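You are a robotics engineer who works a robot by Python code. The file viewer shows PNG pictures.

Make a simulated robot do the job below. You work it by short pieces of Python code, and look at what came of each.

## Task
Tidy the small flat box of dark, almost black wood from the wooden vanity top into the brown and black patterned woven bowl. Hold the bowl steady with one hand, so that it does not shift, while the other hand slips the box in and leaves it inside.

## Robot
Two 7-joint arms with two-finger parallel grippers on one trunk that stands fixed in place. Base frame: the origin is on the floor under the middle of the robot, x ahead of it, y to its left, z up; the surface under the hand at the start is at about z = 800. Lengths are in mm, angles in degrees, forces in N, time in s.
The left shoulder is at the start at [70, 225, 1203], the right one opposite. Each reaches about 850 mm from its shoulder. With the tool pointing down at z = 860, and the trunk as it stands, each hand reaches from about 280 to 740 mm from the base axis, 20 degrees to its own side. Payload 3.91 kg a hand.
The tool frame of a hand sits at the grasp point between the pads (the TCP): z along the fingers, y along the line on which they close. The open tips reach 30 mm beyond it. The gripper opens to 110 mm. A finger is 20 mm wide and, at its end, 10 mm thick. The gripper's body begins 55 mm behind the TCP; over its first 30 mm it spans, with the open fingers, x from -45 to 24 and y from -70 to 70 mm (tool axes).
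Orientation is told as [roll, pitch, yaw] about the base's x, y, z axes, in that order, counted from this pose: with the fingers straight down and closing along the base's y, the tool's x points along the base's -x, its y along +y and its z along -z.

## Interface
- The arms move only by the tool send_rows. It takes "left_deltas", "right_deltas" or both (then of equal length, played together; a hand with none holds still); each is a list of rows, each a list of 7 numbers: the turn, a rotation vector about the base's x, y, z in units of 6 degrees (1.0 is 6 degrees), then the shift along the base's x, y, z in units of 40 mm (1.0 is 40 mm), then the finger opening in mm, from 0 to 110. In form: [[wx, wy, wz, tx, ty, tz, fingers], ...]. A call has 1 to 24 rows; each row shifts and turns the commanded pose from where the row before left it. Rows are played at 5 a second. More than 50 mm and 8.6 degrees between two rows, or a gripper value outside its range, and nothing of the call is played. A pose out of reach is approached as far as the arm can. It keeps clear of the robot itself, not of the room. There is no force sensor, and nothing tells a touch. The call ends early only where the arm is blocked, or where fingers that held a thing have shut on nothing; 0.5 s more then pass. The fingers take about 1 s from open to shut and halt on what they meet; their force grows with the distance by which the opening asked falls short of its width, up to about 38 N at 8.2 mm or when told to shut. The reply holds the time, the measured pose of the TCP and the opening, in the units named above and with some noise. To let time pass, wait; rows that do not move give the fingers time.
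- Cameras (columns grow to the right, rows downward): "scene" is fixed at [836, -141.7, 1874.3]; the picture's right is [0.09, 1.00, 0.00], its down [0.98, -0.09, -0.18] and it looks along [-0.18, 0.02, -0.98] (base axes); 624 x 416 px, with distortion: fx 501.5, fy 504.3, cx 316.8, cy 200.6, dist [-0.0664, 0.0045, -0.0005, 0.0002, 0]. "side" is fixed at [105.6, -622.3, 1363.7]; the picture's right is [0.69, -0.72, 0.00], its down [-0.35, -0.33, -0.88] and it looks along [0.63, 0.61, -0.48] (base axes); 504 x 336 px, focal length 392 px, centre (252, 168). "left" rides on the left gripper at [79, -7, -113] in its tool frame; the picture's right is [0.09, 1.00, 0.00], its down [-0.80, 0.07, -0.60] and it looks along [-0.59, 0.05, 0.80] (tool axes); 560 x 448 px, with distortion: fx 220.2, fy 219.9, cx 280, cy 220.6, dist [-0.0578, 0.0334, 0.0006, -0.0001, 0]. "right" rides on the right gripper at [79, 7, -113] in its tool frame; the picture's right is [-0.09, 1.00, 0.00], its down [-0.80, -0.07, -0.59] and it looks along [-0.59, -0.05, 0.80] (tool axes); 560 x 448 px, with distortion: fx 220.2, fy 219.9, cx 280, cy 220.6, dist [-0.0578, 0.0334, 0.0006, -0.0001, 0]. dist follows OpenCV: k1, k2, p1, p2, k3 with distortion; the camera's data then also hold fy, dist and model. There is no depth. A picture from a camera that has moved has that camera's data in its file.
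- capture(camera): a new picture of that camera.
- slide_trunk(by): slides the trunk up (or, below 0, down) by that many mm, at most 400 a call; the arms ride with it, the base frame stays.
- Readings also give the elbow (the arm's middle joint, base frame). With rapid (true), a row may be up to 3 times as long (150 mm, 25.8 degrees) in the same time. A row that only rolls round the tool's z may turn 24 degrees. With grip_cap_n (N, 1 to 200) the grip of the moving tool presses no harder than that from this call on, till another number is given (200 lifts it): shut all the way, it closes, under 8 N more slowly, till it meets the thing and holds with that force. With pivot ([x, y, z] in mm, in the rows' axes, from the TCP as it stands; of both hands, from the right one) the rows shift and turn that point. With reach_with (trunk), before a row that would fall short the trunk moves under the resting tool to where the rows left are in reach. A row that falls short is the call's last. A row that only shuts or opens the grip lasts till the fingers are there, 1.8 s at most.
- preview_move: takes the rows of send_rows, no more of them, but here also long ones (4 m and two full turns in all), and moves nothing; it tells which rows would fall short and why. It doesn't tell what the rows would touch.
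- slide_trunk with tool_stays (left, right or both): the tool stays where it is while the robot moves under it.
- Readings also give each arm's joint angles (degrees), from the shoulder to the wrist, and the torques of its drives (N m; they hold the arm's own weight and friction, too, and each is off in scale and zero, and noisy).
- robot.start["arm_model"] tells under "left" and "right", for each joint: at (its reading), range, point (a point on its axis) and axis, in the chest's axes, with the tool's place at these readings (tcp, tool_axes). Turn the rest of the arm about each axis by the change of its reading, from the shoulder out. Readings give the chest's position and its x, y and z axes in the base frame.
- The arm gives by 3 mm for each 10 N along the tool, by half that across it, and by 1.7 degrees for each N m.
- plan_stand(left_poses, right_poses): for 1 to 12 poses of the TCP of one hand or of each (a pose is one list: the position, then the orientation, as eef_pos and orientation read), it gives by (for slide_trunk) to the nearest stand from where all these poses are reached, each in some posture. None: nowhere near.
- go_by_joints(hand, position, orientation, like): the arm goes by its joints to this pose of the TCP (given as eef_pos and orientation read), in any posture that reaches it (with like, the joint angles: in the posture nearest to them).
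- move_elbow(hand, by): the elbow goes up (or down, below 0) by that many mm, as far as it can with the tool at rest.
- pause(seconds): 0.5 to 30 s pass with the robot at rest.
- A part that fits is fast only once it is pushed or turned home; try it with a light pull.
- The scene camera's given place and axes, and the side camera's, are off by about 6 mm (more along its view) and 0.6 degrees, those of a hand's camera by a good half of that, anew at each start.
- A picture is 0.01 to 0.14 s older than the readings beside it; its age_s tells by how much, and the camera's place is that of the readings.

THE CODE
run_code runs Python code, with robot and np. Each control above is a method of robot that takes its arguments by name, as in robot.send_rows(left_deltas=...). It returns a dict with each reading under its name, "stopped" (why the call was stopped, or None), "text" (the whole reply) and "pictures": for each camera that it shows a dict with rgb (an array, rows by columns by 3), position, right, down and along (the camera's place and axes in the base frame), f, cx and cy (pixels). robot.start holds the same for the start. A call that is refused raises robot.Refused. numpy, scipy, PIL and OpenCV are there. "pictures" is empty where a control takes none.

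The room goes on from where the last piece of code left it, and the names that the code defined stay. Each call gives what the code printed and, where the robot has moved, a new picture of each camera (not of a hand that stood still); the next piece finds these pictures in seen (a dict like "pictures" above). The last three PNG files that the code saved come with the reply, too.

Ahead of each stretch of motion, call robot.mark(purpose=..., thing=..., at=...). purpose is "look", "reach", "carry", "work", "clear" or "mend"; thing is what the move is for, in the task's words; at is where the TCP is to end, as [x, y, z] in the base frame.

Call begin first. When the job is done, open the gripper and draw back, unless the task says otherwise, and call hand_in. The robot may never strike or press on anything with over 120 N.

Request:
begin()

```text
The code runs in /workdir/runs/start0.
time_s: 0.0
left_eef_pos: [507.7, 65.0, 1216.3]
left_orientation: [0.1, 0.0, -0.1]
left_width: 109.7
left_joint angles: [145.5, 4.4, -127.5, 73.7, -83.8, 60.4, 143.1]
left_joint torques: [14.19, 3.63, 4.36, -7.75, -0.19, 0.09, 0.02]
left_elbow: [250.4, 232.9, 1444.0]
right_eef_pos: [500.5, -356.1, 1180.0]
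right_orientation: [0.3, -0.1, 0.0]
right_width: 110.2
right_joint angles: [-25.7, 146.2, 28.1, 83.5, -83.9, 49.4, 113.8]
right_joint torques: [13.22, 5.91, 3.86, -4.84, 0.08, -0.06, 0.01]
right_elbow: [196.0, -384.3, 1425.5]
trunk travel left (down, up): [-698.0, 242.0]
chest position: [5.4, -1.4, 1202.4]
chest axes: [[1.0, 0.0, -0.0041], [0.0, 1.0, 0.0013], [0.0041, -0.0013, 1.0]]
at 0 s; pictures: scene, right, left, side
```

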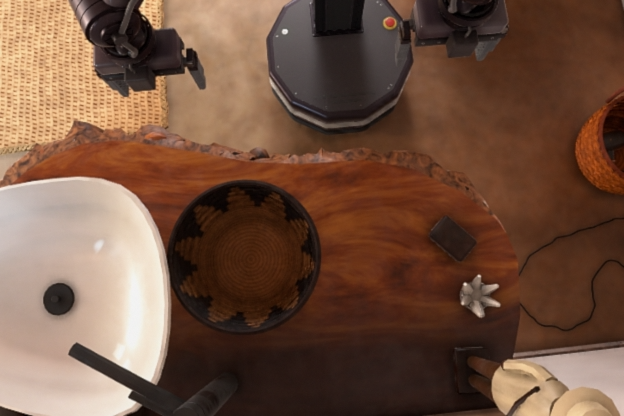

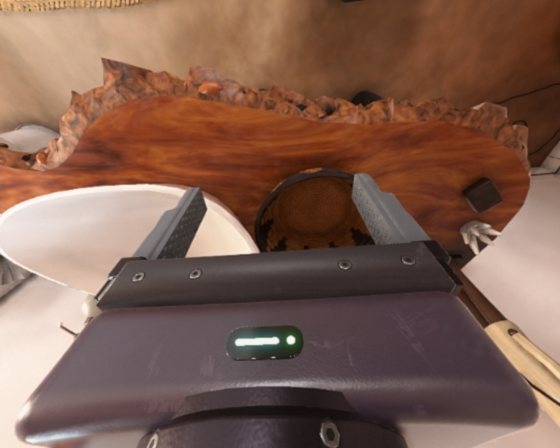

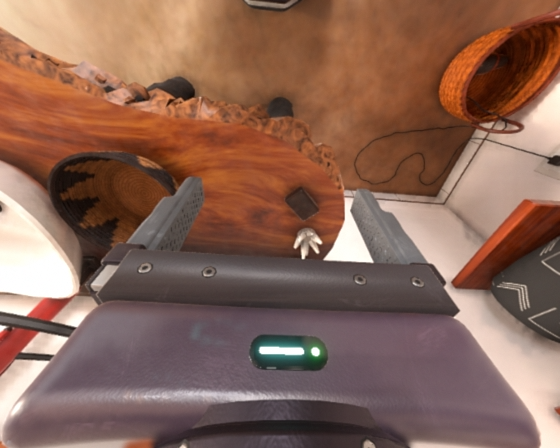

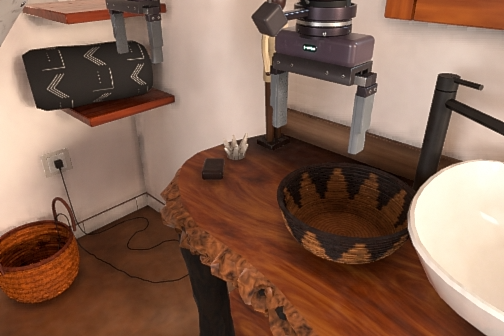

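```python
import numpy as np, cv2
from PIL import Image
P=robot.start['pictures']
print(robot.start.keys())
for k,v in P.items():
    print(k,{a:b for a,b in v.items() if a!='rgb'})
def crop(p,x0,y0,x1,y1,s,name,gamma=1.0):
    im=p['rgb'][y0:y1,x0:x1]
    im=(255*(im/255.0)**gamma).astype(np.uint8)
    im=cv2.resize(im,None,fx=s,fy=s,interpolation=cv2.INTER_CUBIC)
    Image.fromarray(im).save(name)
crop(P['scene'],400,190,530,330,7,'a.png',0.7)
crop(P['side'],180,120,280,200,9,'b.png',0.7)
crop(P['scene'],140,160,350,360,5,'c.png',0.7)
print(robot.start['arm_model'])
```

```text
dict_keys(['stopped', 'text', 'time_s', 'left_eef_pos', 'left_orientation', 'left_width', 'left_joint angles', 'left_joint torques', 'left_elbow', 'right_eef_pos', 'right_orientation', 'right_width', 'right_joint angles', 'right_joint torques', 'right_elbow', 'trunk travel left (down, up)', 'chest position', 'chest axes', 'pictures', 'arm_model'])
scene {'position': array([ 836. , -141.7, 1874.3]), 'right': array([0.0869, 0.9962, 0.    ]), 'down': array([ 0.9803, -0.0855, -0.1781]), 'along': array([-0.1774,  0.0155, -0.984 ]), 'f': 501.5, 'cx': 316.8, 'cy': 200.6, 'fy': 504.3, 'dist': array([-0.0664,  0.0045, -0.0005,  0.0002,  0.    ]), 'model': 'radial', 'age_s': 0.039}
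right {'position': array([ 421.7, -349.5, 1294. ]), 'right': array([0.0897, 0.996 , 0.002 ]), 'down': array([ 0.799 , -0.0731,  0.5968]), 'along': array([ 0.5946, -0.052 , -0.8024]), 'f': 220.2, 'cx': 280.0, 'cy': 220.6, 'fy': 219.9, 'dist': array([-0.0578,  0.0334,  0.0006, -0.0001,  0.    ]), 'model': 'radial', 'age_s': 0.018}
left {'position': array([ 430.1,   59.4, 1329.9]), 'right': array([-0.0876,  0.9961,  0.0011]), 'down': array([0.8013, 0.0698, 0.5942]), 'along': array([ 0.5918,  0.0529, -0.8043]), 'f': 220.2, 'cx': 280.0, 'cy': 220.6, 'fy': 219.9, 'dist': array([-0.0578,  0.0334,  0.0006, -0.0001,  0.    ]), 'model': 'radial', 'age_s': 0.043}
side {'position': array([ 105.6, -622.3, 1363.7]), 'right': array([ 0.6913, -0.7226,  0.    ]), 'down': array([-0.3478, -0.3327, -0.8766]), 'along': array([ 0.6334,  0.6059, -0.4813]), 'f': 392.5, 'cx': 252.0, 'cy': 168.0, 'age_s': 0.048}
{'left': {'at': [145.46, 4.44, -127.47, 73.68, -83.75, 60.42, 143.05], 'range': [[-66.0, 170.0], [-23.0, 147.0], [-147.0, 147.0], [2.0, 144.0], [-84.0, 84.0], [-115.0, 115.0], [-172.0, 172.0]], 'point': [[65.1, 156.5, 0.3], [65.1, 226.5, 0.2], [115.6, 233.6, 74.3], [244.4, 234.2, 241.4], [444.1, 29.9, 245.2], [496.5, 69.1, 208.5], [496.9, 69.0, 153.5]], 'axis': [[0.0, -1.0, 0.0013], [-0.8261, 0.0007, 0.5636], [-0.5619, -0.0785, -0.8235], [0.6291, 0.6058, -0.487], [-0.3883, -0.2978, -0.8721], [-0.6009, 0.7993, -0.0054], [-0.0072, 0.0013, 1.0]], 'slides': [False, False, False, False, False, False, False], 'tcp': [497.8, 68.8, 18.5], 'tool_axes': [[-1.0, 0.0002, -0.0072], [0.0002, 1.0, -0.0013], [0.0072, -0.0013, -1.0]]}, 'right': {'at': [-25.75, 146.2, 28.11, 83.52, -83.85, 49.38, 113.76], 'range': [[-66.0, 170.0], [-23.0, 147.0], [-147.0, 147.0], [2.0, 144.0], [-84.0, 84.0], [-115.0, 115.0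], [-172.0, 172.0]], 'point': [[65.1, -153.5, 0.7], [65.1, -223.5, 0.7], [97.3, -273.5, 68.3], [190.6, -382.3, 223.1], [464.6, -301.2, 221.7], [488.1, -353.3, 173.2], [488.8, -353.3, 118.2]], 'axis': [[0.0, -1.0, 0.0013], [-0.9025, 0.0006, 0.4307], [0.3579, -0.5554, 0.7506], [-0.2139, 0.7337, 0.6449], [0.2531, -0.596, 0.7621], [0.9152, 0.4029, 0.0112], [0.0122, 0.0001, -0.9999]], 'slides': [False, False, False, False, False, False, False], 'tcp': [490.4, -353.3, -16.8], 'tool_axes': [[-0.9999, 0.0, -0.0122], [0.0, 1.0, 0.0001], [0.0122, 0.0001, -0.9999]]}}
at 0 s; pictures: a.png, b.png, c.png
```

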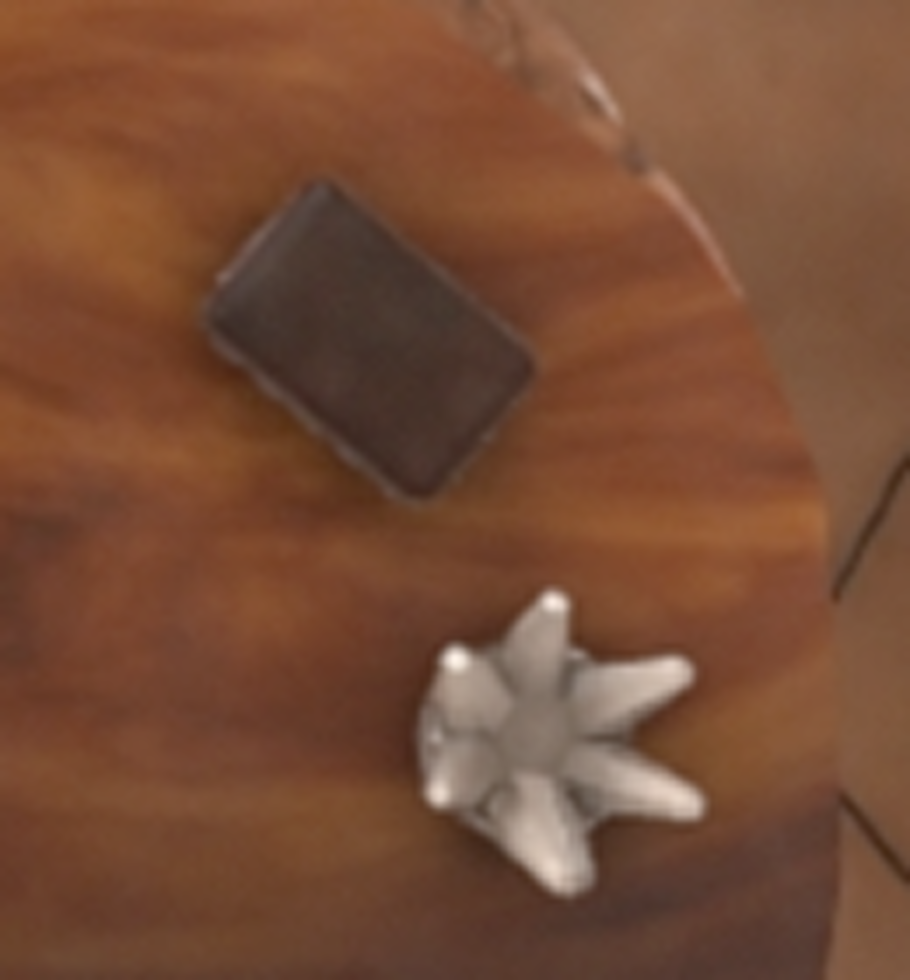

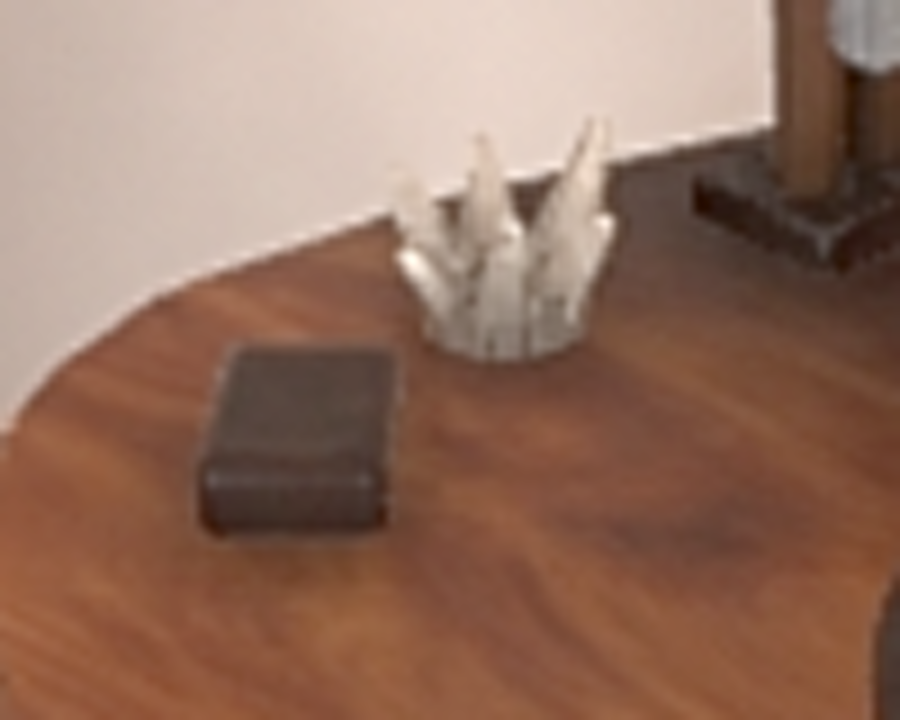

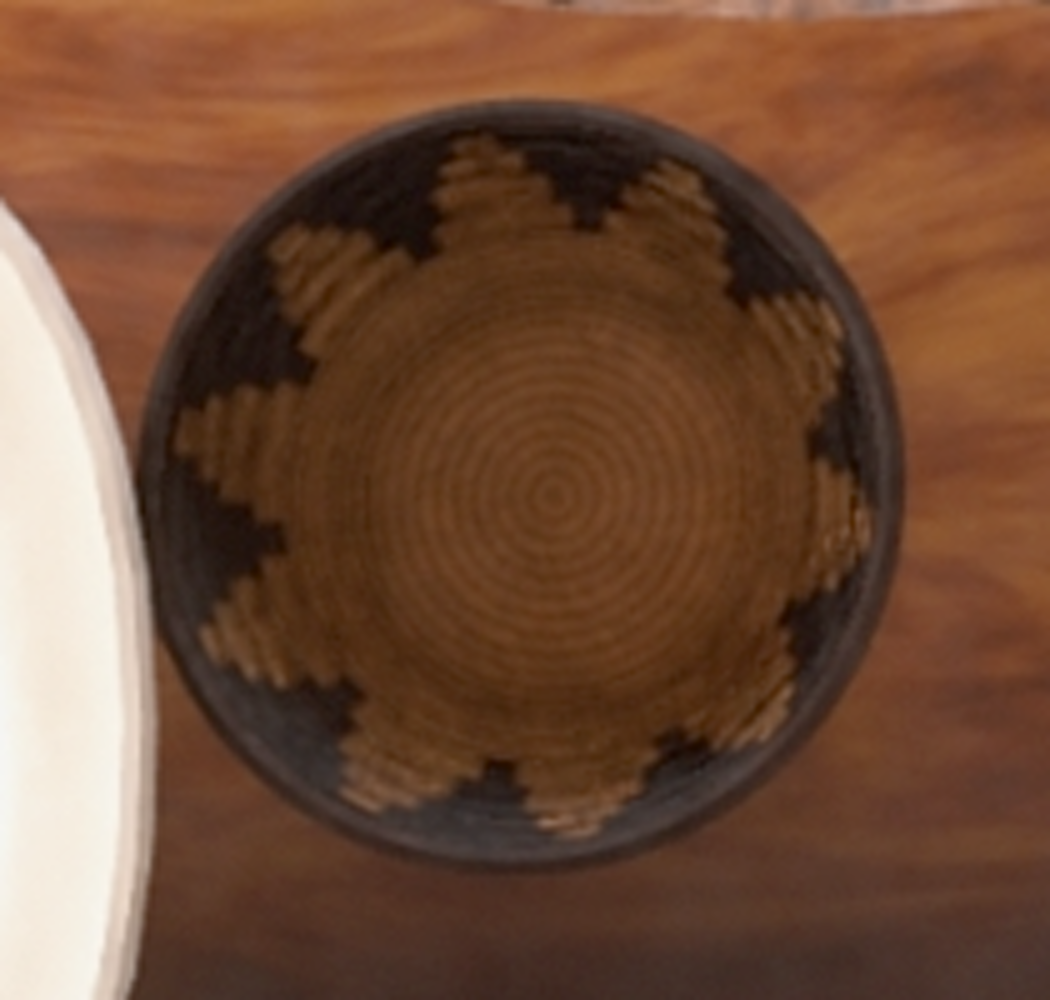

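```python
def Kd(p):
    return np.array([[p['f'],0,p['cx']],[0,p.get('fy',p['f']),p['cy']],[0,0,1]]), np.array(p.get('dist',np.zeros(5)),float)
def Rm(p): return np.array([p['right'],p['down'],p['along']])
def ray(p,u,v):
    K,d=Kd(p)
    n=cv2.undistortPointsIter(np.array([[[u,v]]],float),K,d,None,None,(3,100,1e-9))[0,0]
    r=Rm(p).T@np.array([n[0],n[1],1]); return r/np.linalg.norm(r)
def onz(p,u,v,z):
    r=ray(p,u,v); return p['position']+r*(z-p['position'][2])/r[2]
def proj(p,X):
    K,d=Kd(p); X=np.atleast_2d(X).astype(float)
    c=(X-p['position'])@Rm(p).T
    return cv2.projectPoints(c,np.zeros(3),np.zeros(3),K,d)[0][:,0]
def tri(obs):
    A=np.zeros((3,3));b=np.zeros(3)
    for p,u,v in obs:
        r=ray(p,u,v);M=np.eye(3)-np.outer(r,r);A+=M;b+=M@p['position']
    X=np.linalg.solve(A,b)
    return X,[np.round(proj(p,X)[0]-[u,v],1) for p,u,v in obs]
def c2(x0,y0,s,u,v): return (x0+(u+.5)/s-.5,y0+(v+.5)/s-.5)
sc=[c2(400,190,7,*q) for q in [(325,180),(540,365),(420,503),(213,320)]]
sd=[c2(180,120,9,*q) for q in [(203,472),(235,347),(397,348),(385,474)]]
for a,b in zip(sc,sd):
    print(tri([(P['scene'],*a),(P['side'],*b)]))
for q in [(203,530),(385,530)]:
    print(onz(P['side'],*c2(180,120,9,*q),800))
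crop(P['side'],265,145,435,280,6,'a.png',0.7)
crop(P['left'],30,130,200,280,6,'b.png',0.7)
crop(P['left'],265,170,345,265,10,'c.png',0.7)
```

```text
(array([702.83213173, 144.96399993, 823.06207685]), [array([-0.4,  0.5]), array([-0.5, -0.1])])
(array([764.56064075, 202.58232167, 823.44951866]), [array([-0.5,  0.6]), array([-0.5, -0.1])])
(array([801.38869941, 161.41072016, 823.69515969]), [array([-0.2,  0.2]), array([-0.2, -0. ])])
(array([742.30679041, 105.17059613, 821.91823385]), [array([-0.7,  0.7]), array([-0.7, -0.2])])
[704.65581391 147.23789908 800.        ]
[744.44214279 105.65016402 800.        ]
at 0 s; pictures: a.png, b.png, c.png
```

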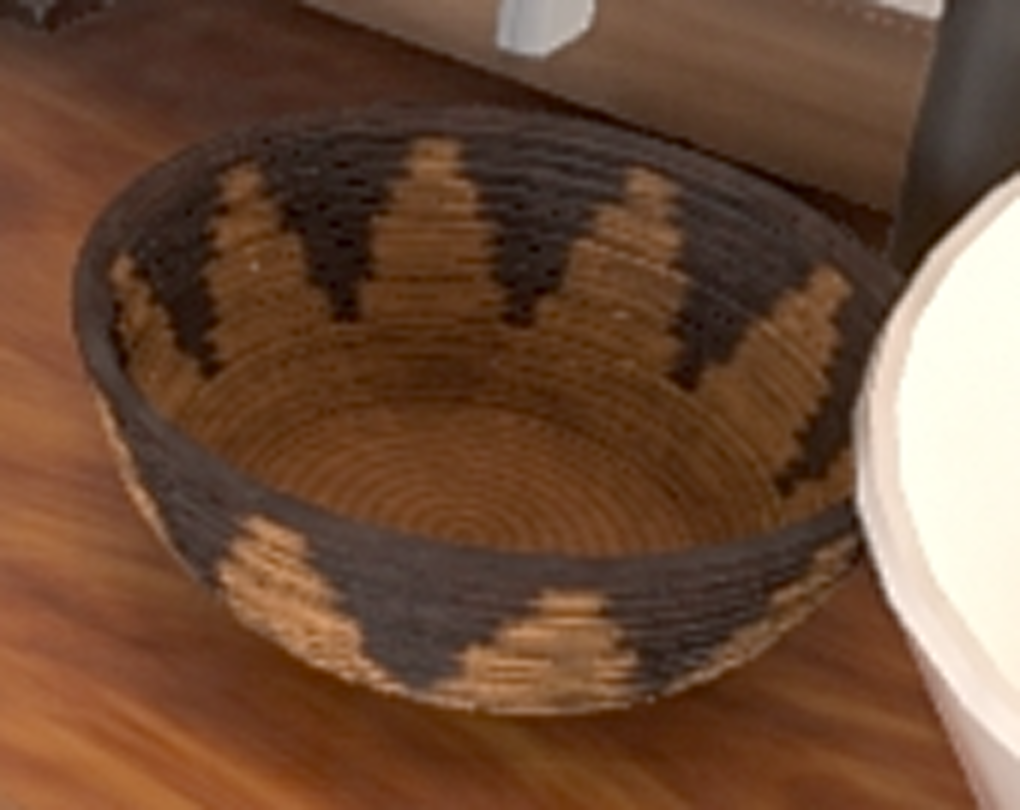

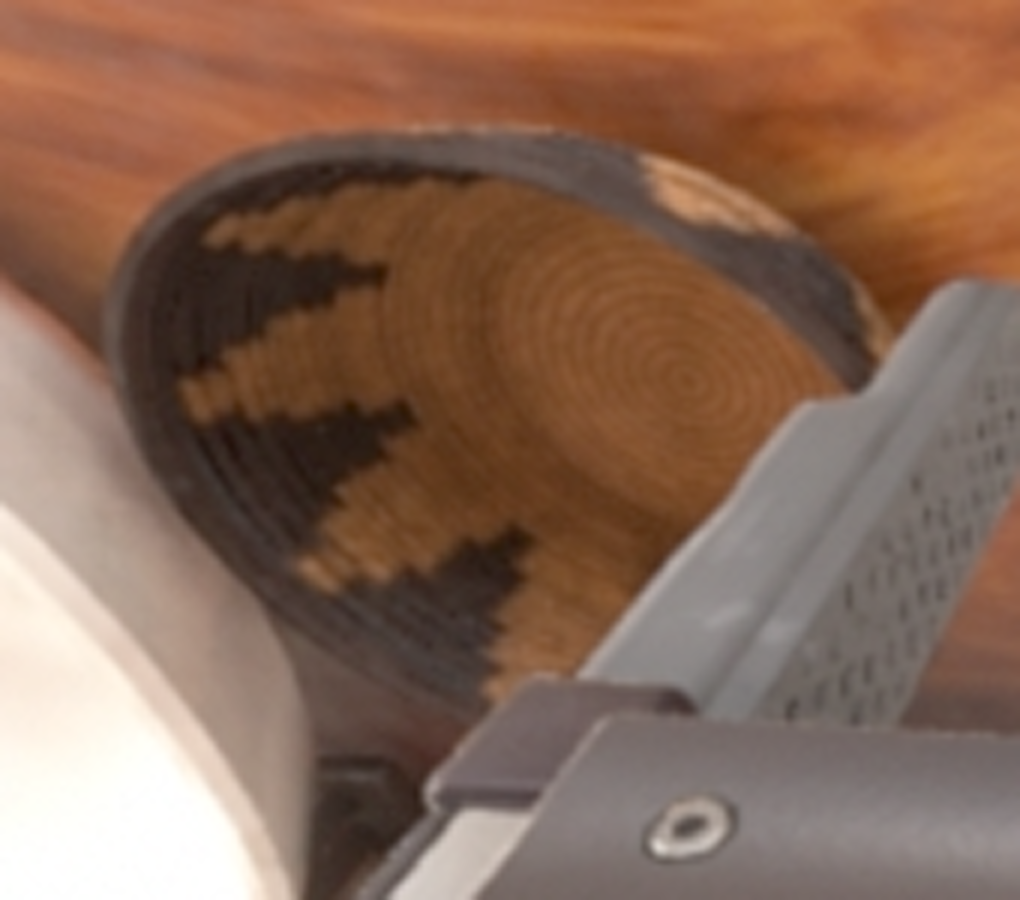

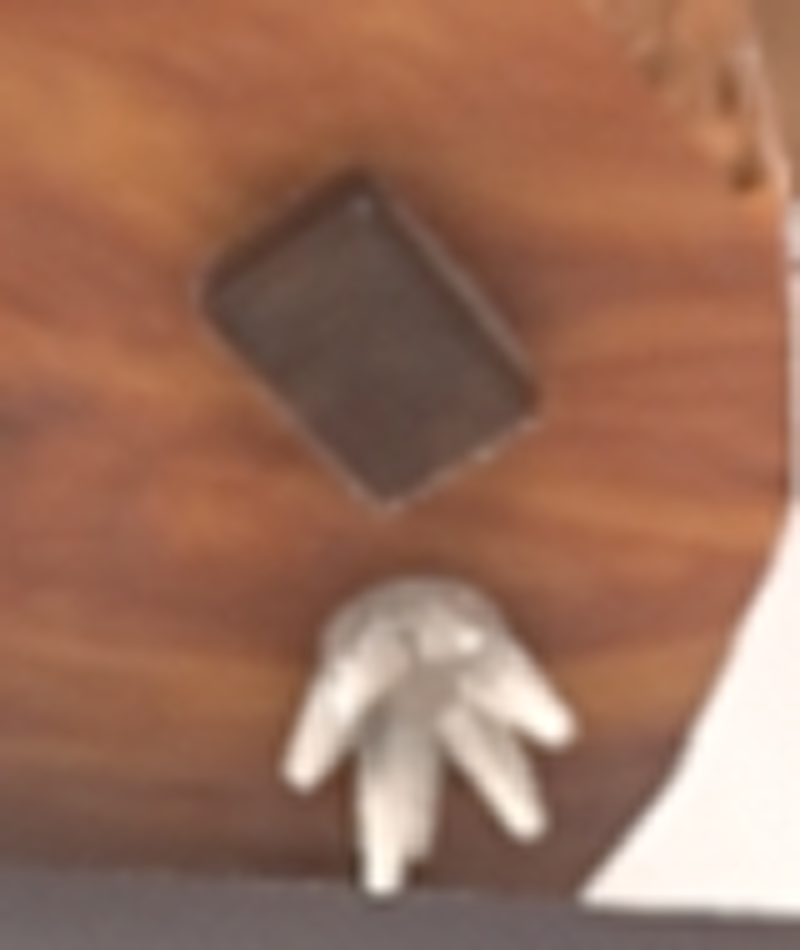

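```python
from scipy.optimize import least_squares
lf=[c2(265,170,10,*q) for q in [(362,203),(540,415),(385,510),(205,312)]]
for a,b,c in zip(sc,sd,lf):
    print(tri([(P['scene'],*a),(P['side'],*b),(P['left'],*c)]), onz(P['left'],*c,823))
print('centre',tri([(P['scene'],*c2(140,160,5,553,495)),(P['side'],*c2(265,145,6,462,535)),(P['left'],*c2(30,130,6,688,378))]))
rim={'scene':[c2(140,160,5,*q) for q in [(530,98),(700,135),(830,255),(905,470),(850,690),(700,832),(530,872),(330,830),(190,680),(141,490),(190,320),(330,165)]],
'side':[c2(265,145,6,*q) for q in [(73,300),(110,205),(230,135),(420,103),(600,120),(780,185),(880,260)]],
'left':[c2(30,130,6,*q) for q in [(108,330),(135,235),(230,160),(135,450),(220,560),(350,660),(440,700)]]}
th=np.linspace(0,2*np.pi,1441)
def circ(x): return np.c_[x[0]+x[3]*np.cos(th),x[1]+x[3]*np.sin(th),np.full_like(th,x[2])]
def res(x):
    o=[]
    for k,pts in rim.items():
        q=proj(P[k],circ(x))
        for a in pts: o.append(np.min(np.linalg.norm(q-a,axis=1)))
    return o
f=least_squares(res,[770,-280,900,150],diff_step=1e-3);print(f.x,np.round(f.fun,1))
crop(P['right'],230,140,410,280,6,'a.png',0.7)
crop(P['scene'],0,120,340,416,3,'b.png',0.8)
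crop(P['side'],230,0,504,336,3,'c.png',0.8)
```

```text
(array([701.13483705, 141.60245946, 823.97659567]), [array([-2. , -0.2]), array([-0.2,  0.2]), array([1.4, 0.9])]) [699.27966013 137.74340116 823.        ]
(array([763.12829136, 200.00234786, 823.52395377]), [array([-1.8,  0. ]), array([-0.3,  0.3]), array([1.1, 0.9])]) [760.84787454 196.56585142 823.        ]
(array([800.18592632, 160.36871678, 822.8777054 ]), [array([-0.8, -0.3]), array([-0.2,  0.5]), array([0.5, 0.9])]) [797.16245593 158.48427858 823.        ]
(array([740.36316775, 103.20432344, 821.52365354]), [array([-1.8, -0.1]), array([-0.7,  0.5]), array([0.8, 1.2])]) [735.79996739 100.43548437 823.        ]
centre (array([ 753.23648345, -280.75970022,  808.13395811]), [array([-2.1, -0.8]), array([-0.4, -0. ]), array([1.6, 0.8])])
[ 754.04355121 -278.15479164  914.00856373  148.82350115] [1.2 0.2 0.5 0.8 2.  1.7 0.4 0.3 2.6 2.9 4.4 3.8 0.8 2.  2.  0.8 0.  0.3
 0.1 3.1 3.3 2.7 3.1 1.6 0.1 1.9]
at 0 s; pictures: a.png, b.png, c.png
```

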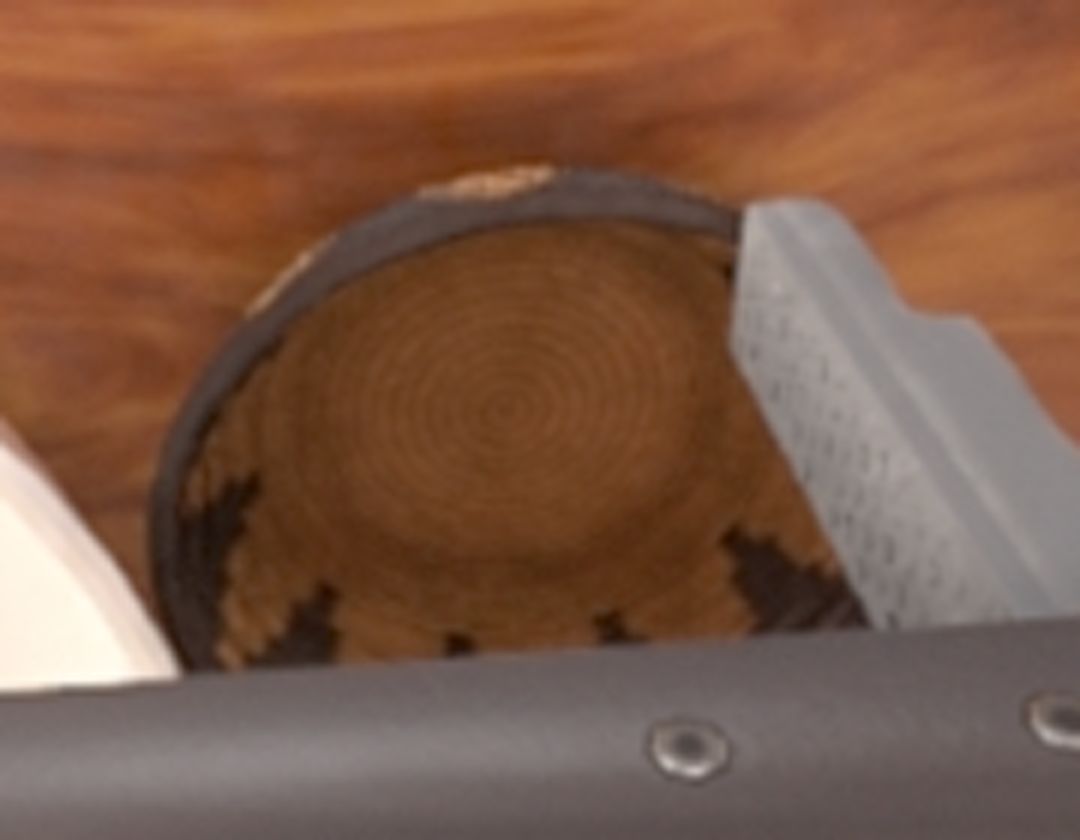

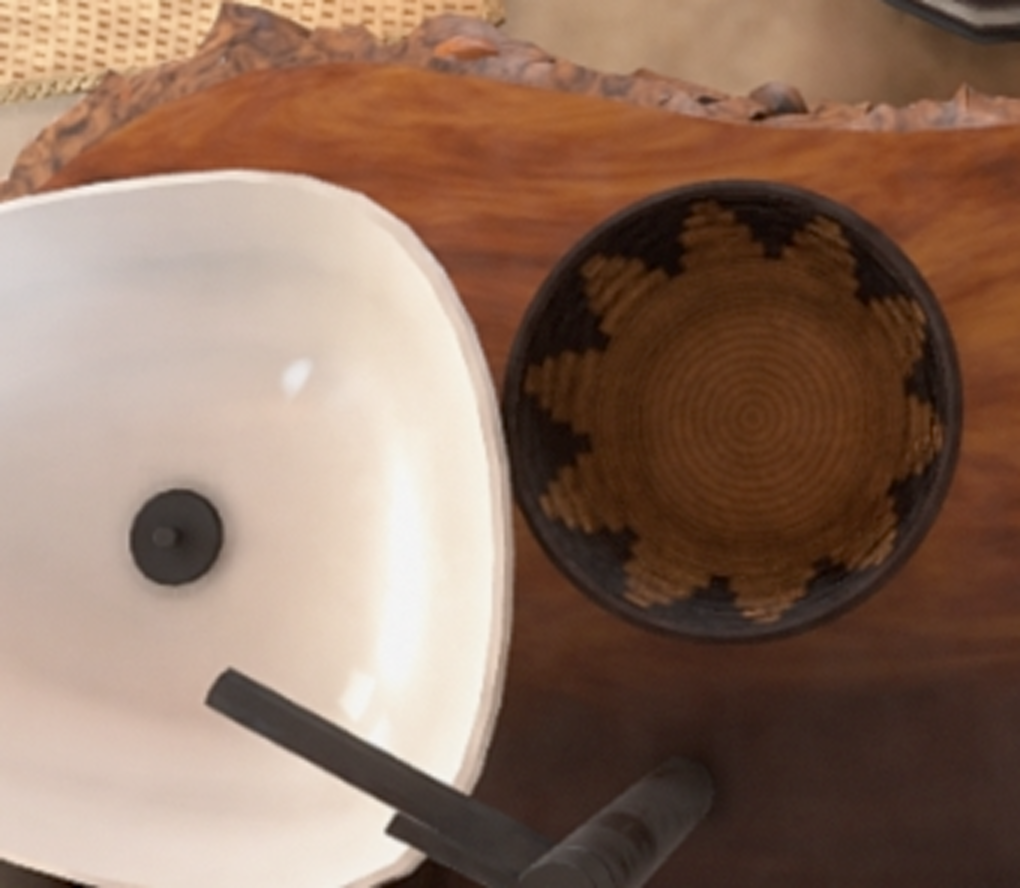

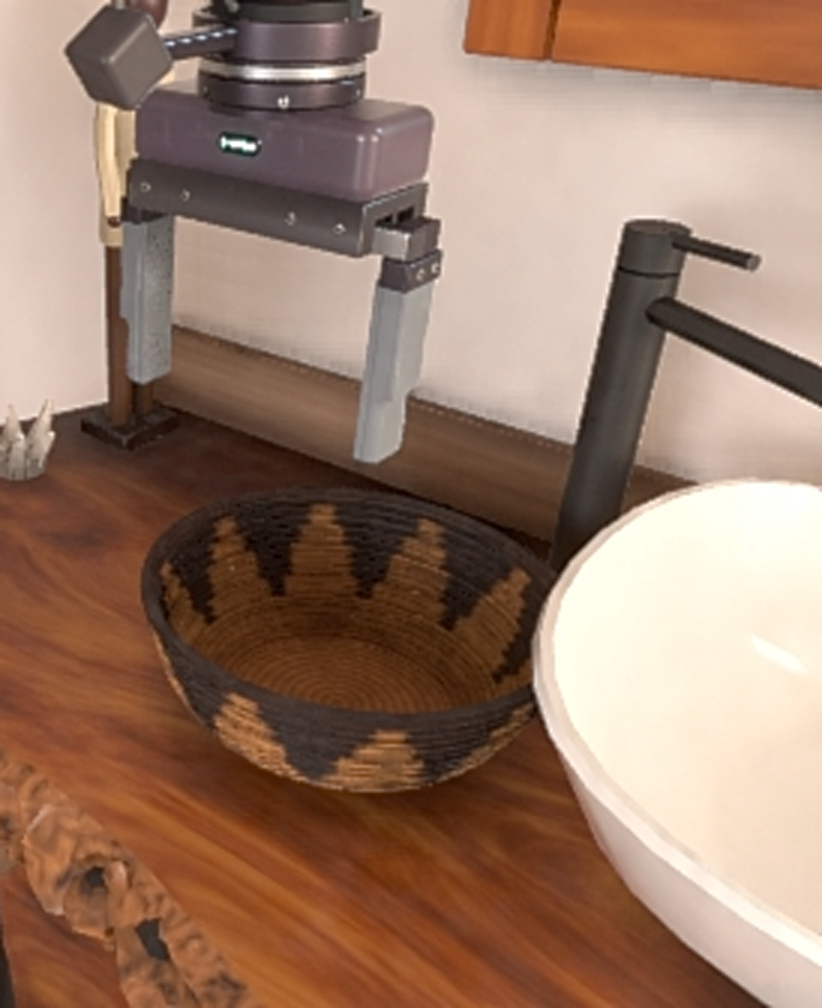

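```python
from scipy.spatial.transform import Rotation as Rot
R0=np.diag([-1.,1,-1])
def R_from(o): return Rot.from_euler('xyz',o,degrees=True).as_matrix()@R0
def o_from(R): return Rot.from_matrix(R@R0.T).as_euler('xyz',degrees=True)
def Rtool(az,tilt,roll=0):
    # fingers lean away along azimuth az by tilt; roll about the tool's z
    return Rot.from_euler('z',az,degrees=True).as_matrix()@Rot.from_euler('y',-tilt,degrees=True).as_matrix()@R0@Rot.from_euler('z',roll,degrees=True).as_matrix()
print(Rtool(43,38))
AM=robot.start['arm_model']
def fk(h,q,chest=None):
    m=AM[h]; R=np.eye(3); t=np.zeros(3); pts=[]
    for i in range(7):
        p=np.array(m['point'][i]);a=np.array(m['axis'][i]);a=a/np.linalg.norm(a)
        pts.append(R@p+t)
        Ri=Rot.from_rotvec(a*np.radians(q[i]-m['at'][i])).as_matrix()
        t=t+R@(p-Ri@p);R=R@Ri
    pts.append(R@np.array(m['tcp'])+t)
    C=np.array(robot.start['chest axes']).T
    c=np.array(robot.start['chest position']) if chest is None else np.array([5.4,-1.4,chest])
    return np.array(pts)@C.T+c, C@R@np.array(m['tool_axes']).T
print(fk('right',AM['right']['at']))
bc=np.array([752,152.]);az=43.3;d=np.array([np.cos(np.radians(az)),np.sin(np.radians(az))])
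for tilt in (30,33,36,40,45):
  for roll in (0,180):
    pos=[*(bc-22*d),833]
    try:
        r=robot.plan_stand(right_poses=[[*pos,*o_from(Rtool(az,tilt,roll))]])
        print(tilt,roll,r['text'])
    except Exception as e: print(e)
for phi in (110,120,135):
  for tilt in (15,20,25):
   for roll in (90,-90):
    pos=[754+141*np.cos(np.radians(phi)),-280+141*np.sin(np.radians(phi)),908]
    r=robot.plan_stand(left_poses=[[*pos,*o_from(Rtool(phi-180,tilt,roll))]])
    print('L',phi,tilt,roll,r['text'])
```

```text
[[-0.57631458 -0.68199836  0.4502663 ]
 [-0.53742204  0.7313537   0.41988012]
 [-0.61566148  0.         -0.78801075]]
(array([[  70.50287, -154.90091, 1202.63354],
       [  70.50287, -224.90091, 1202.54254],
       [ 102.98003, -274.98879, 1269.94552],
       [ 196.91471, -383.99003, 1424.22155],
       [ 470.90897, -302.88821, 1421.80358],
       [ 494.21012, -354.92516, 1373.1395 ],
       [ 494.68462, -354.85366, 1318.13663],
       [ 495.73112, -354.67816, 1183.13007]]), array([[-9.9995002e-01,  4.1000000e-07,  8.1004100e-03],
       [ 1.5860000e-05,  9.9999987e-01,  1.3998700e-03],
       [-8.1004100e-03,  1.4000000e-03, -9.9994989e-01]]))
30 0 by: None
30 180 by: None
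33 0 by: None
33 180 by: None
36 0 by: None
36 180 by: None
40 0 by: None
40 180 by: None
45 0 by: None
45 180 by: None
L 110 15 90 by: None
L 110 15 -90 by: None
L 110 20 90 by: None
L 110 20 -90 by: None
L 110 25 90 by: None
L 110 25 -90 by: None
L 120 15 90 by: None
L 120 15 -90 by: None
L 120 20 90 by: None
L 120 20 -90 by: None
L 120 25 90 by: None
L 120 25 -90 by: None
L 135 15 90 by: None
L 135 15 -90 by: None
L 135 20 90 by: None
L 135 20 -90 by: None
L 135 25 90 by: None
L 135 25 -90 by: None
at 0 s; pictures: scene, side
```

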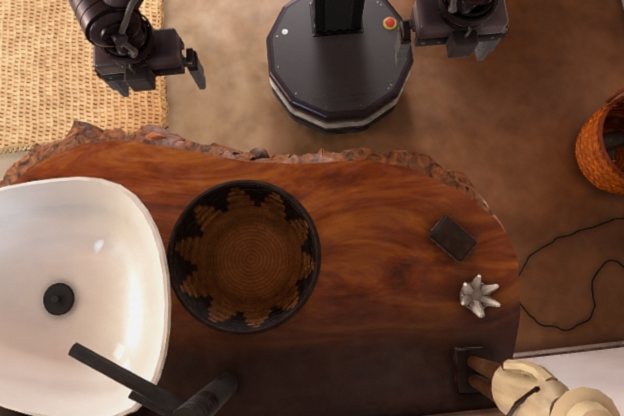

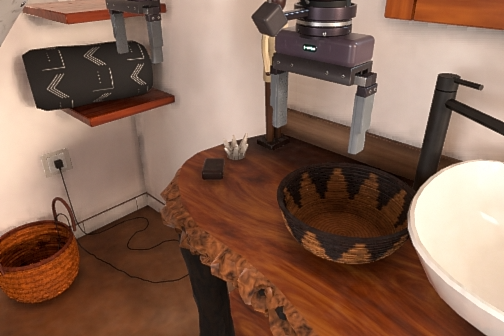

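```python
def rodr(a,t):
    K=np.array([[0,-a[2],a[1]],[a[2],0,-a[0]],[-a[1],a[0],0]]);return np.eye(3)+np.sin(t)*K+(1-np.cos(t))*K@K
CH=np.array(robot.start['chest axes']).T
MM={h:(np.array(AM[h]['point']),np.array([np.array(a)/np.linalg.norm(a) for a in AM[h]['axis']]),np.array(AM[h]['at']),np.array(AM[h]['tcp']),np.array(AM[h]['tool_axes']).T,np.array(AM[h]['range'])) for h in AM}
def fk(h,q,chest=1202.4):
    Pp,A,at,tcp,TA,_=MM[h]; R=np.eye(3); t=np.zeros(3); pts=[]
    for i in range(7):
        p=Pp[i]; pts.append(R@p+t)
        Ri=rodr(A[i],np.radians(q[i]-at[i])); t=t+R@(p-Ri@p);R=R@Ri
    pts.append(R@tcp+t)
    return np.array(pts)@CH.T+[5.4,-1.4,chest], CH@R@TA
def ik(h,pos,R,chest,q0,wq=0.0,marg=0.5):
    rg=MM[h][5]
    def r(q):
        p,Rr=fk(h,q,chest)
        return np.r_[p[-1]-pos,200*(Rr-R).ravel(),wq*(q-q0)]
    q0=np.clip(q0,rg[:,0]+marg+.01,rg[:,1]-marg-.01)
    f=least_squares(r,q0,bounds=(rg[:,0]+marg,rg[:,1]-marg),max_nfev=60)
    return f.x,np.linalg.norm(f.fun[:12])
rng=np.random.default_rng(0)
def ikall(h,pos,R,chest,n=8):
    rg=MM[h][5]; out=[ik(h,pos,R,chest,rng.uniform(rg[:,0],rg[:,1])) for _ in range(n)]
    out.sort(key=lambda a:a[1]); return out
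np.set_printoptions(precision=1,suppress=True,linewidth=160)
print(fk('left',[0,0,0,2,0,0,0])[0]);print(fk('right',[90,0,0,2,0,0,0]))
for tilt in (36,45,55):
    o=ikall('right',np.array([*(bc-22*d),833]),Rtool(az,tilt,180),1000)
    print(tilt,o[0],robot.plan_stand(right_poses=[[*(bc-22*d),833,*o_from(Rtool(az,tilt,180))]])['text'])
for tilt in (10,20,30,40):
    o=ikall('left',np.array([*(bc-12*d),833]),Rtool(az,tilt,0),1050)
    print('L',tilt,o[0],robot.plan_stand(left_poses=[[*(bc-12*d),833,*o_from(Rtool(az,tilt,0))]])['text'])
for tilt in (20,30,45,60):
    phi=130
    pos=np.array([754+141*np.cos(np.radians(phi)),-280+141*np.sin(np.radians(phi)),908])
    o=ikall('left',pos,Rtool(phi-180,tilt,90),1050)
    print('Lrim',tilt,o[0],robot.plan_stand(left_poses=[[*pos,*o_from(Rtool(phi-180,tilt,90))]])['text'])
print(robot.plan_stand(left_poses=[[600,200,860,0,0,0]])['text'])
```

```text
[[  70.5  155.1 1202.6]
 [  70.5  225.1 1202.6]
 [  70.5  225.1 1112.7]
 [  90.6  225.1  902.7]
 [  80.6  225.1  617.1]
 [  83.2  225.1  542.1]
 [  85.1  225.1  487.2]
 [  89.8  225.1  352.2]]
(array([[  70.5, -154.9, 1202.6],
       [  70.6, -224.9, 1202.7],
       [ 160.6, -224.9, 1202.7],
       [ 370.6, -224.9, 1222.6],
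       [ 656.2, -224.9, 1212.7],
       [ 731.1, -224.8, 1215.3],
       [ 786.1, -224.9, 1217.2],
       [ 921. , -224.8, 1221.9]]), array([[ 0., -0.,  1.],
       [ 0.,  1.,  0.],
       [-1.,  0.,  0.]]))
36 (array([  99.6,  -22.3, -140.3,   18.9,  -27.7,   41.1,  -51.7]), np.float64(0.005956971495972642)) by: None
45 (array([  80.5,  -12.3,  -44.9,   25.3,  -50.1,  -28.7, -128.2]), np.float64(0.005960247594484409)) by: None
55 (array([  95.5,   -0.2, -106.8,   49.3,  -26.1,    3.3,  -73.9]), np.float64(0.005964533222981679)) by: -200.0
L 10 (array([ 84.6,  -6.5, -10.5,   5.8, -18.6, -83.7,  69.9]), np.float64(0.009584214086029013)) by: None
L 20 (array([ 92. ,  -9. , 146.5,   6.1,  47.6,  65.9, -78.3]), np.float64(0.0095700333409616)) by: None
L 30 (array([ 75.9, -18.4, -10.1,  15.4,  62.2, -65.7,   1.7]), np.float64(0.009550849831208678)) by: -200.0
L 40 (array([ 64. ,   3.9, -40.2,  49.7, -24. , -87.9,  90.9]), np.float64(0.009527589457940674)) by: -200.0
Lrim 20 (array([ 115.2,  -22.5, -142.2,   38.8,  -28. ,   50.4,   45.3]), np.float64(22.22734433608333)) by: None
Lrim 30 (array([ 85. , -22.5, -21.6,  17.8, -61.2, -55.6, -46.1]), np.float64(0.009548636962758594)) by: None
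Lrim 45 (array([ 115.8,   -7.7, -130.4,   61.5,  -18.1,   17.3,   44. ]), np.float64(0.009447941009238773)) by: -100.0
Lrim 60 (array([ 69.7,   4.3, -59.2,  67.1, -41.3, -24.1, -21.7]), np.float64(0.009340497243587579)) by: -200.0
by: -100.0
at 0 s; pictures: scene, side
```

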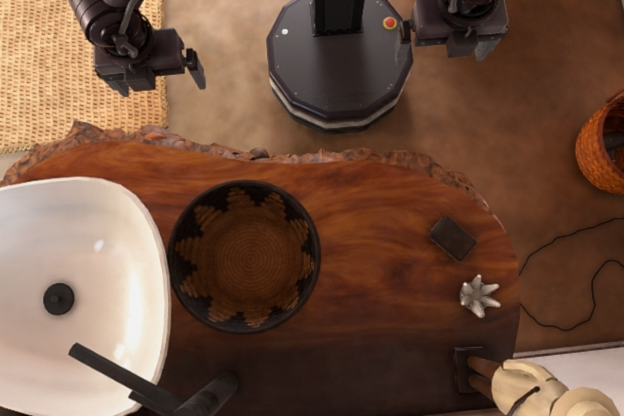

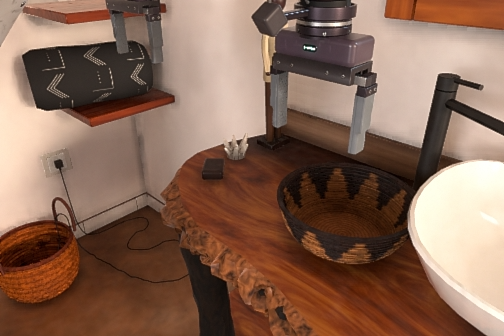

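```python
S=robot.start
def seg(p0,Ra,p1,Rb,n,w):
    rv=Rot.from_matrix(Rb@Ra.T).as_rotvec(degrees=True)
    return [[*(rv/n/6),*((np.array(p1)-p0)/n/40),w] for _ in range(n)]
pr0=np.array(S['right_eef_pos']);Rr0=R_from(S['right_orientation'])
pl0=np.array(S['left_eef_pos']);Rl0=R_from(S['left_orientation'])
def rows_from(poses,ws):
    out=[]
    for (pa,Ra),(pb,Rb),w in zip(poses[:-1],poses[1:],ws):
        out+=seg(np.array(pa),Ra,pb,Rb,1,float(w))
    return [[float(a) for a in r] for r in out]
for tilt in (36,40,45,50):
  for roll in (0,180,-180):
    p1=np.array([*(bc-22*d),833+190])
    poses=[(pr0,Rr0)]+[(pr0+(p1-pr0)*s,Rtool(az*s,tilt*s,roll*s)) for s in np.linspace(0,1,25)[1:]]
    r=robot.preview_move(right_deltas=rows_from(poses,[90]*24))
    print(tilt,roll,r['text'])
```

```text
36 0 right hand would fall short: row 9, 10, 11, 12, 13, 14, 15, 16, 17, 18, 19, 20, 21, 22, 23, 24 (row 9: joint 2, 5 at its end (1 is at the shoulder); short by 25.0 mm and 2.0 degrees; no clear posture reaches the last pose from here; it does with the tool turned by [20.0, -22.0, 0.0] degrees about the base axes; with reach_with the robot looks for a place from which the rows are in reach)
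36 180 right hand would fall short: row 7, 8, 9, 10, 11, 12, 13, 14, 15, 16, 17, 18, 19, 20, 21, 22, 23, 24 (row 7: joint 2, 5, 7 at its end (1 is at the shoulder); short by 9.0 mm and 2.0 degrees; no clear posture reaches the last pose from here; it does with the tool turned by [21.0, -22.0, 0.0] degrees about the base axes; with reach_with the robot looks for a place from which the rows are in reach)
36 -180 right hand would fall short: row 9, 10, 11, 12, 13, 14, 15, 16, 17, 18, 19, 20, 21, 22, 23, 24 (row 9: joint 2, 5 at its end (1 is at the shoulder); short by 19.0 mm and 7.0 degrees; no clear posture reaches the last pose from here; it does with the tool turned by [21.0, -22.0, 0.0] degrees about the base axes; with reach_with the robot looks for a place from which the rows are in reach)
40 0 right hand would fall short: row 10, 11, 12, 13, 14, 15, 16, 17, 18, 19, 20, 21, 22, 23, 24 (row 10: joint 2, 5 at its end (1 is at the shoulder); short by 25.0 mm and 2.0 degrees; another posture of the arm reaches the last pose; with reach_with the robot looks for a place from which the rows are in reach)
40 180 right hand would fall short: row 7, 8, 9, 10, 11, 12, 13, 14, 15, 16, 17, 18, 19, 20, 21, 22, 23, 24 (row 7: joint 2, 5, 7 at its end (1 is at the shoulder); short by 10.0 mm and 2.0 degrees; another posture of the arm reaches the last pose; with reach_with the robot looks for a place from which the rows are in reach)
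40 -180 right hand would fall short: row 10, 11, 12, 13, 14, 15, 16, 17, 18, 19, 20, 21, 22, 23, 24 (row 10: joint 2, 5 at its end (1 is at the shoulder); short by 25.0 mm and 10.0 degrees; another posture of the arm reaches the last pose; with reach_with the robot looks for a place from which the rows are in reach)
45 0 right hand would fall short: row 11, 12, 13, 14, 15, 16, 17, 18, 19, 20, 21, 22, 23, 24 (row 11: joint 1, 2, 5 at its end (1 is at the shoulder); short by 25.0 mm and 2.0 degrees; another posture of the arm reaches the last pose; with reach_with the robot looks for a place from which the rows are in reach)
45 180 right hand would fall short: row 7, 8, 9, 10, 11, 12, 13, 14, 15, 16, 17, 18, 19, 20, 21, 22, 23, 24 (row 7: joint 5, 7 at its end (1 is at the shoulder); short by 12.0 mm and 3.0 degrees; another posture of the arm reaches the last pose; with reach_with the robot looks for a place from which the rows are in reach)
45 -180 right hand would fall short: row 11, 12, 13, 14, 15, 16, 17, 18, 19, 20, 21, 22, 23, 24 (row 11: joint 1, 2, 5 at its end (1 is at the shoulder); short by 25.0 mm and 10.0 degrees; another posture of the arm reaches the last pose; with reach_with the robot looks for a place from which the rows are in reach)
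50 0 right hand would fall short: row 11, 12, 13, 14, 15, 16, 17, 18, 19, 20, 21, 22, 23, 24 (row 11: joint 1, 2 at its end (1 is at the shoulder); short by 9.0 mm and 1.0 degrees; another posture of the arm reaches the last pose; with reach_with the robot looks for a place from which the rows are in reach)
50 180 right hand would fall short: row 7, 8, 9, 10, 11, 12, 13, 14, 15, 16, 17, 18, 19, 20, 21, 22, 23, 24 (row 7: joint 5, 7 at its end (1 is at the shoulder); short by 15.0 mm and 4.0 degrees; another posture of the arm reaches the last pose; with reach_with the robot looks for a place from which the rows are in reach)
50 -180 right hand would fall short: row 11, 12, 13, 14, 15, 16, 17, 18, 19, 20, 21, 22, 23, 24 (row 11: joint 1, 2 at its end (1 is at the shoulder); short by 7.0 mm and 2.0 degrees; another posture of the arm reaches the last pose; with reach_with the robot looks for a place from which the rows are in reach)
at 0 s; pictures: scene, side
```

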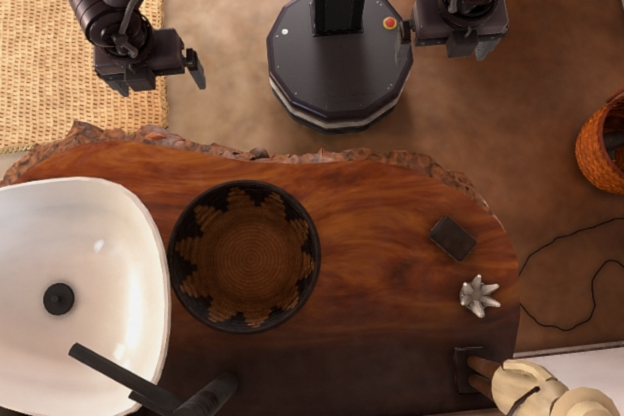

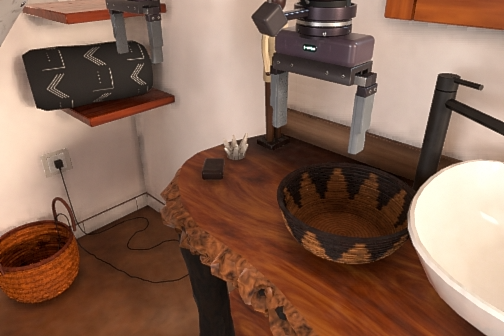

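```python
def avg(cam,n=6):
    ps=[robot.capture(camera=cam)['pictures'][cam] for _ in range(n)]
    p=dict(ps[0]);p['rgb']=np.mean([a['rgb'] for a in ps],0).round().astype(np.uint8)
    for k in ('position','right','down','along'): p[k]=np.mean([a[k] for a in ps],0)
    return p
A0={c:avg(c) for c in ('scene','side','left','right')}
def overlay(p,x0,y0,x1,y1,s,name,lines,gamma=0.7):
    im=p['rgb'][y0:y1,x0:x1]
    im=(255*(im/255.0)**gamma).astype(np.uint8)
    im=cv2.resize(im,None,fx=s,fy=s,interpolation=cv2.INTER_CUBIC)
    for X,col in lines:
        q=((proj(p,X)-[x0,y0]+.5)*s-.5).round().astype(np.int32)
        if len(q)==1: cv2.circle(im,tuple(int(a) for a in q[0]),3,col,-1)
        else: cv2.polylines(im,[q],False,col,1,cv2.LINE_AA)
    Image.fromarray(im).save(name)
def boxlines(pos,R,lo,hi,col):
    out=[]
    c=np.array([[x,y,z] for x in (lo[0],hi[0]) for y in (lo[1],hi[1]) for z in (lo[2],hi[2])],float)
    for i in range(8):
        for j in (1,2,4):
            if not i&j: out.append((c[[i,i|j]]@R.T+pos,col))
    return out
L=boxlines(pr0,Rr0,(-10,55,-55),(10,65,30),(0,255,0))+boxlines(pr0,Rr0,(-10,-65,-55),(10,-55,30),(0,255,0))+boxlines(pr0,Rr0,(-45,-70,-85),(24,70,-55),(255,255,0))
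overlay(A0['side'],235,0,405,170,6,'a.png',L)
overlay(A0['scene'],60,0,230,120,6,'b.png',L)
LL=boxlines(pl0,Rl0,(-10,55,-55),(10,65,30),(0,255,0))+boxlines(pl0,Rl0,(-10,-65,-55),(10,-55,30),(0,255,0))+boxlines(pl0,Rl0,(-45,-70,-85),(24,70,-55),(255,255,0))
overlay(A0['scene'],380,0,530,90,6,'c.png',LL)
```

```text
at 0 s; pictures: a.png, b.png, c.png
```

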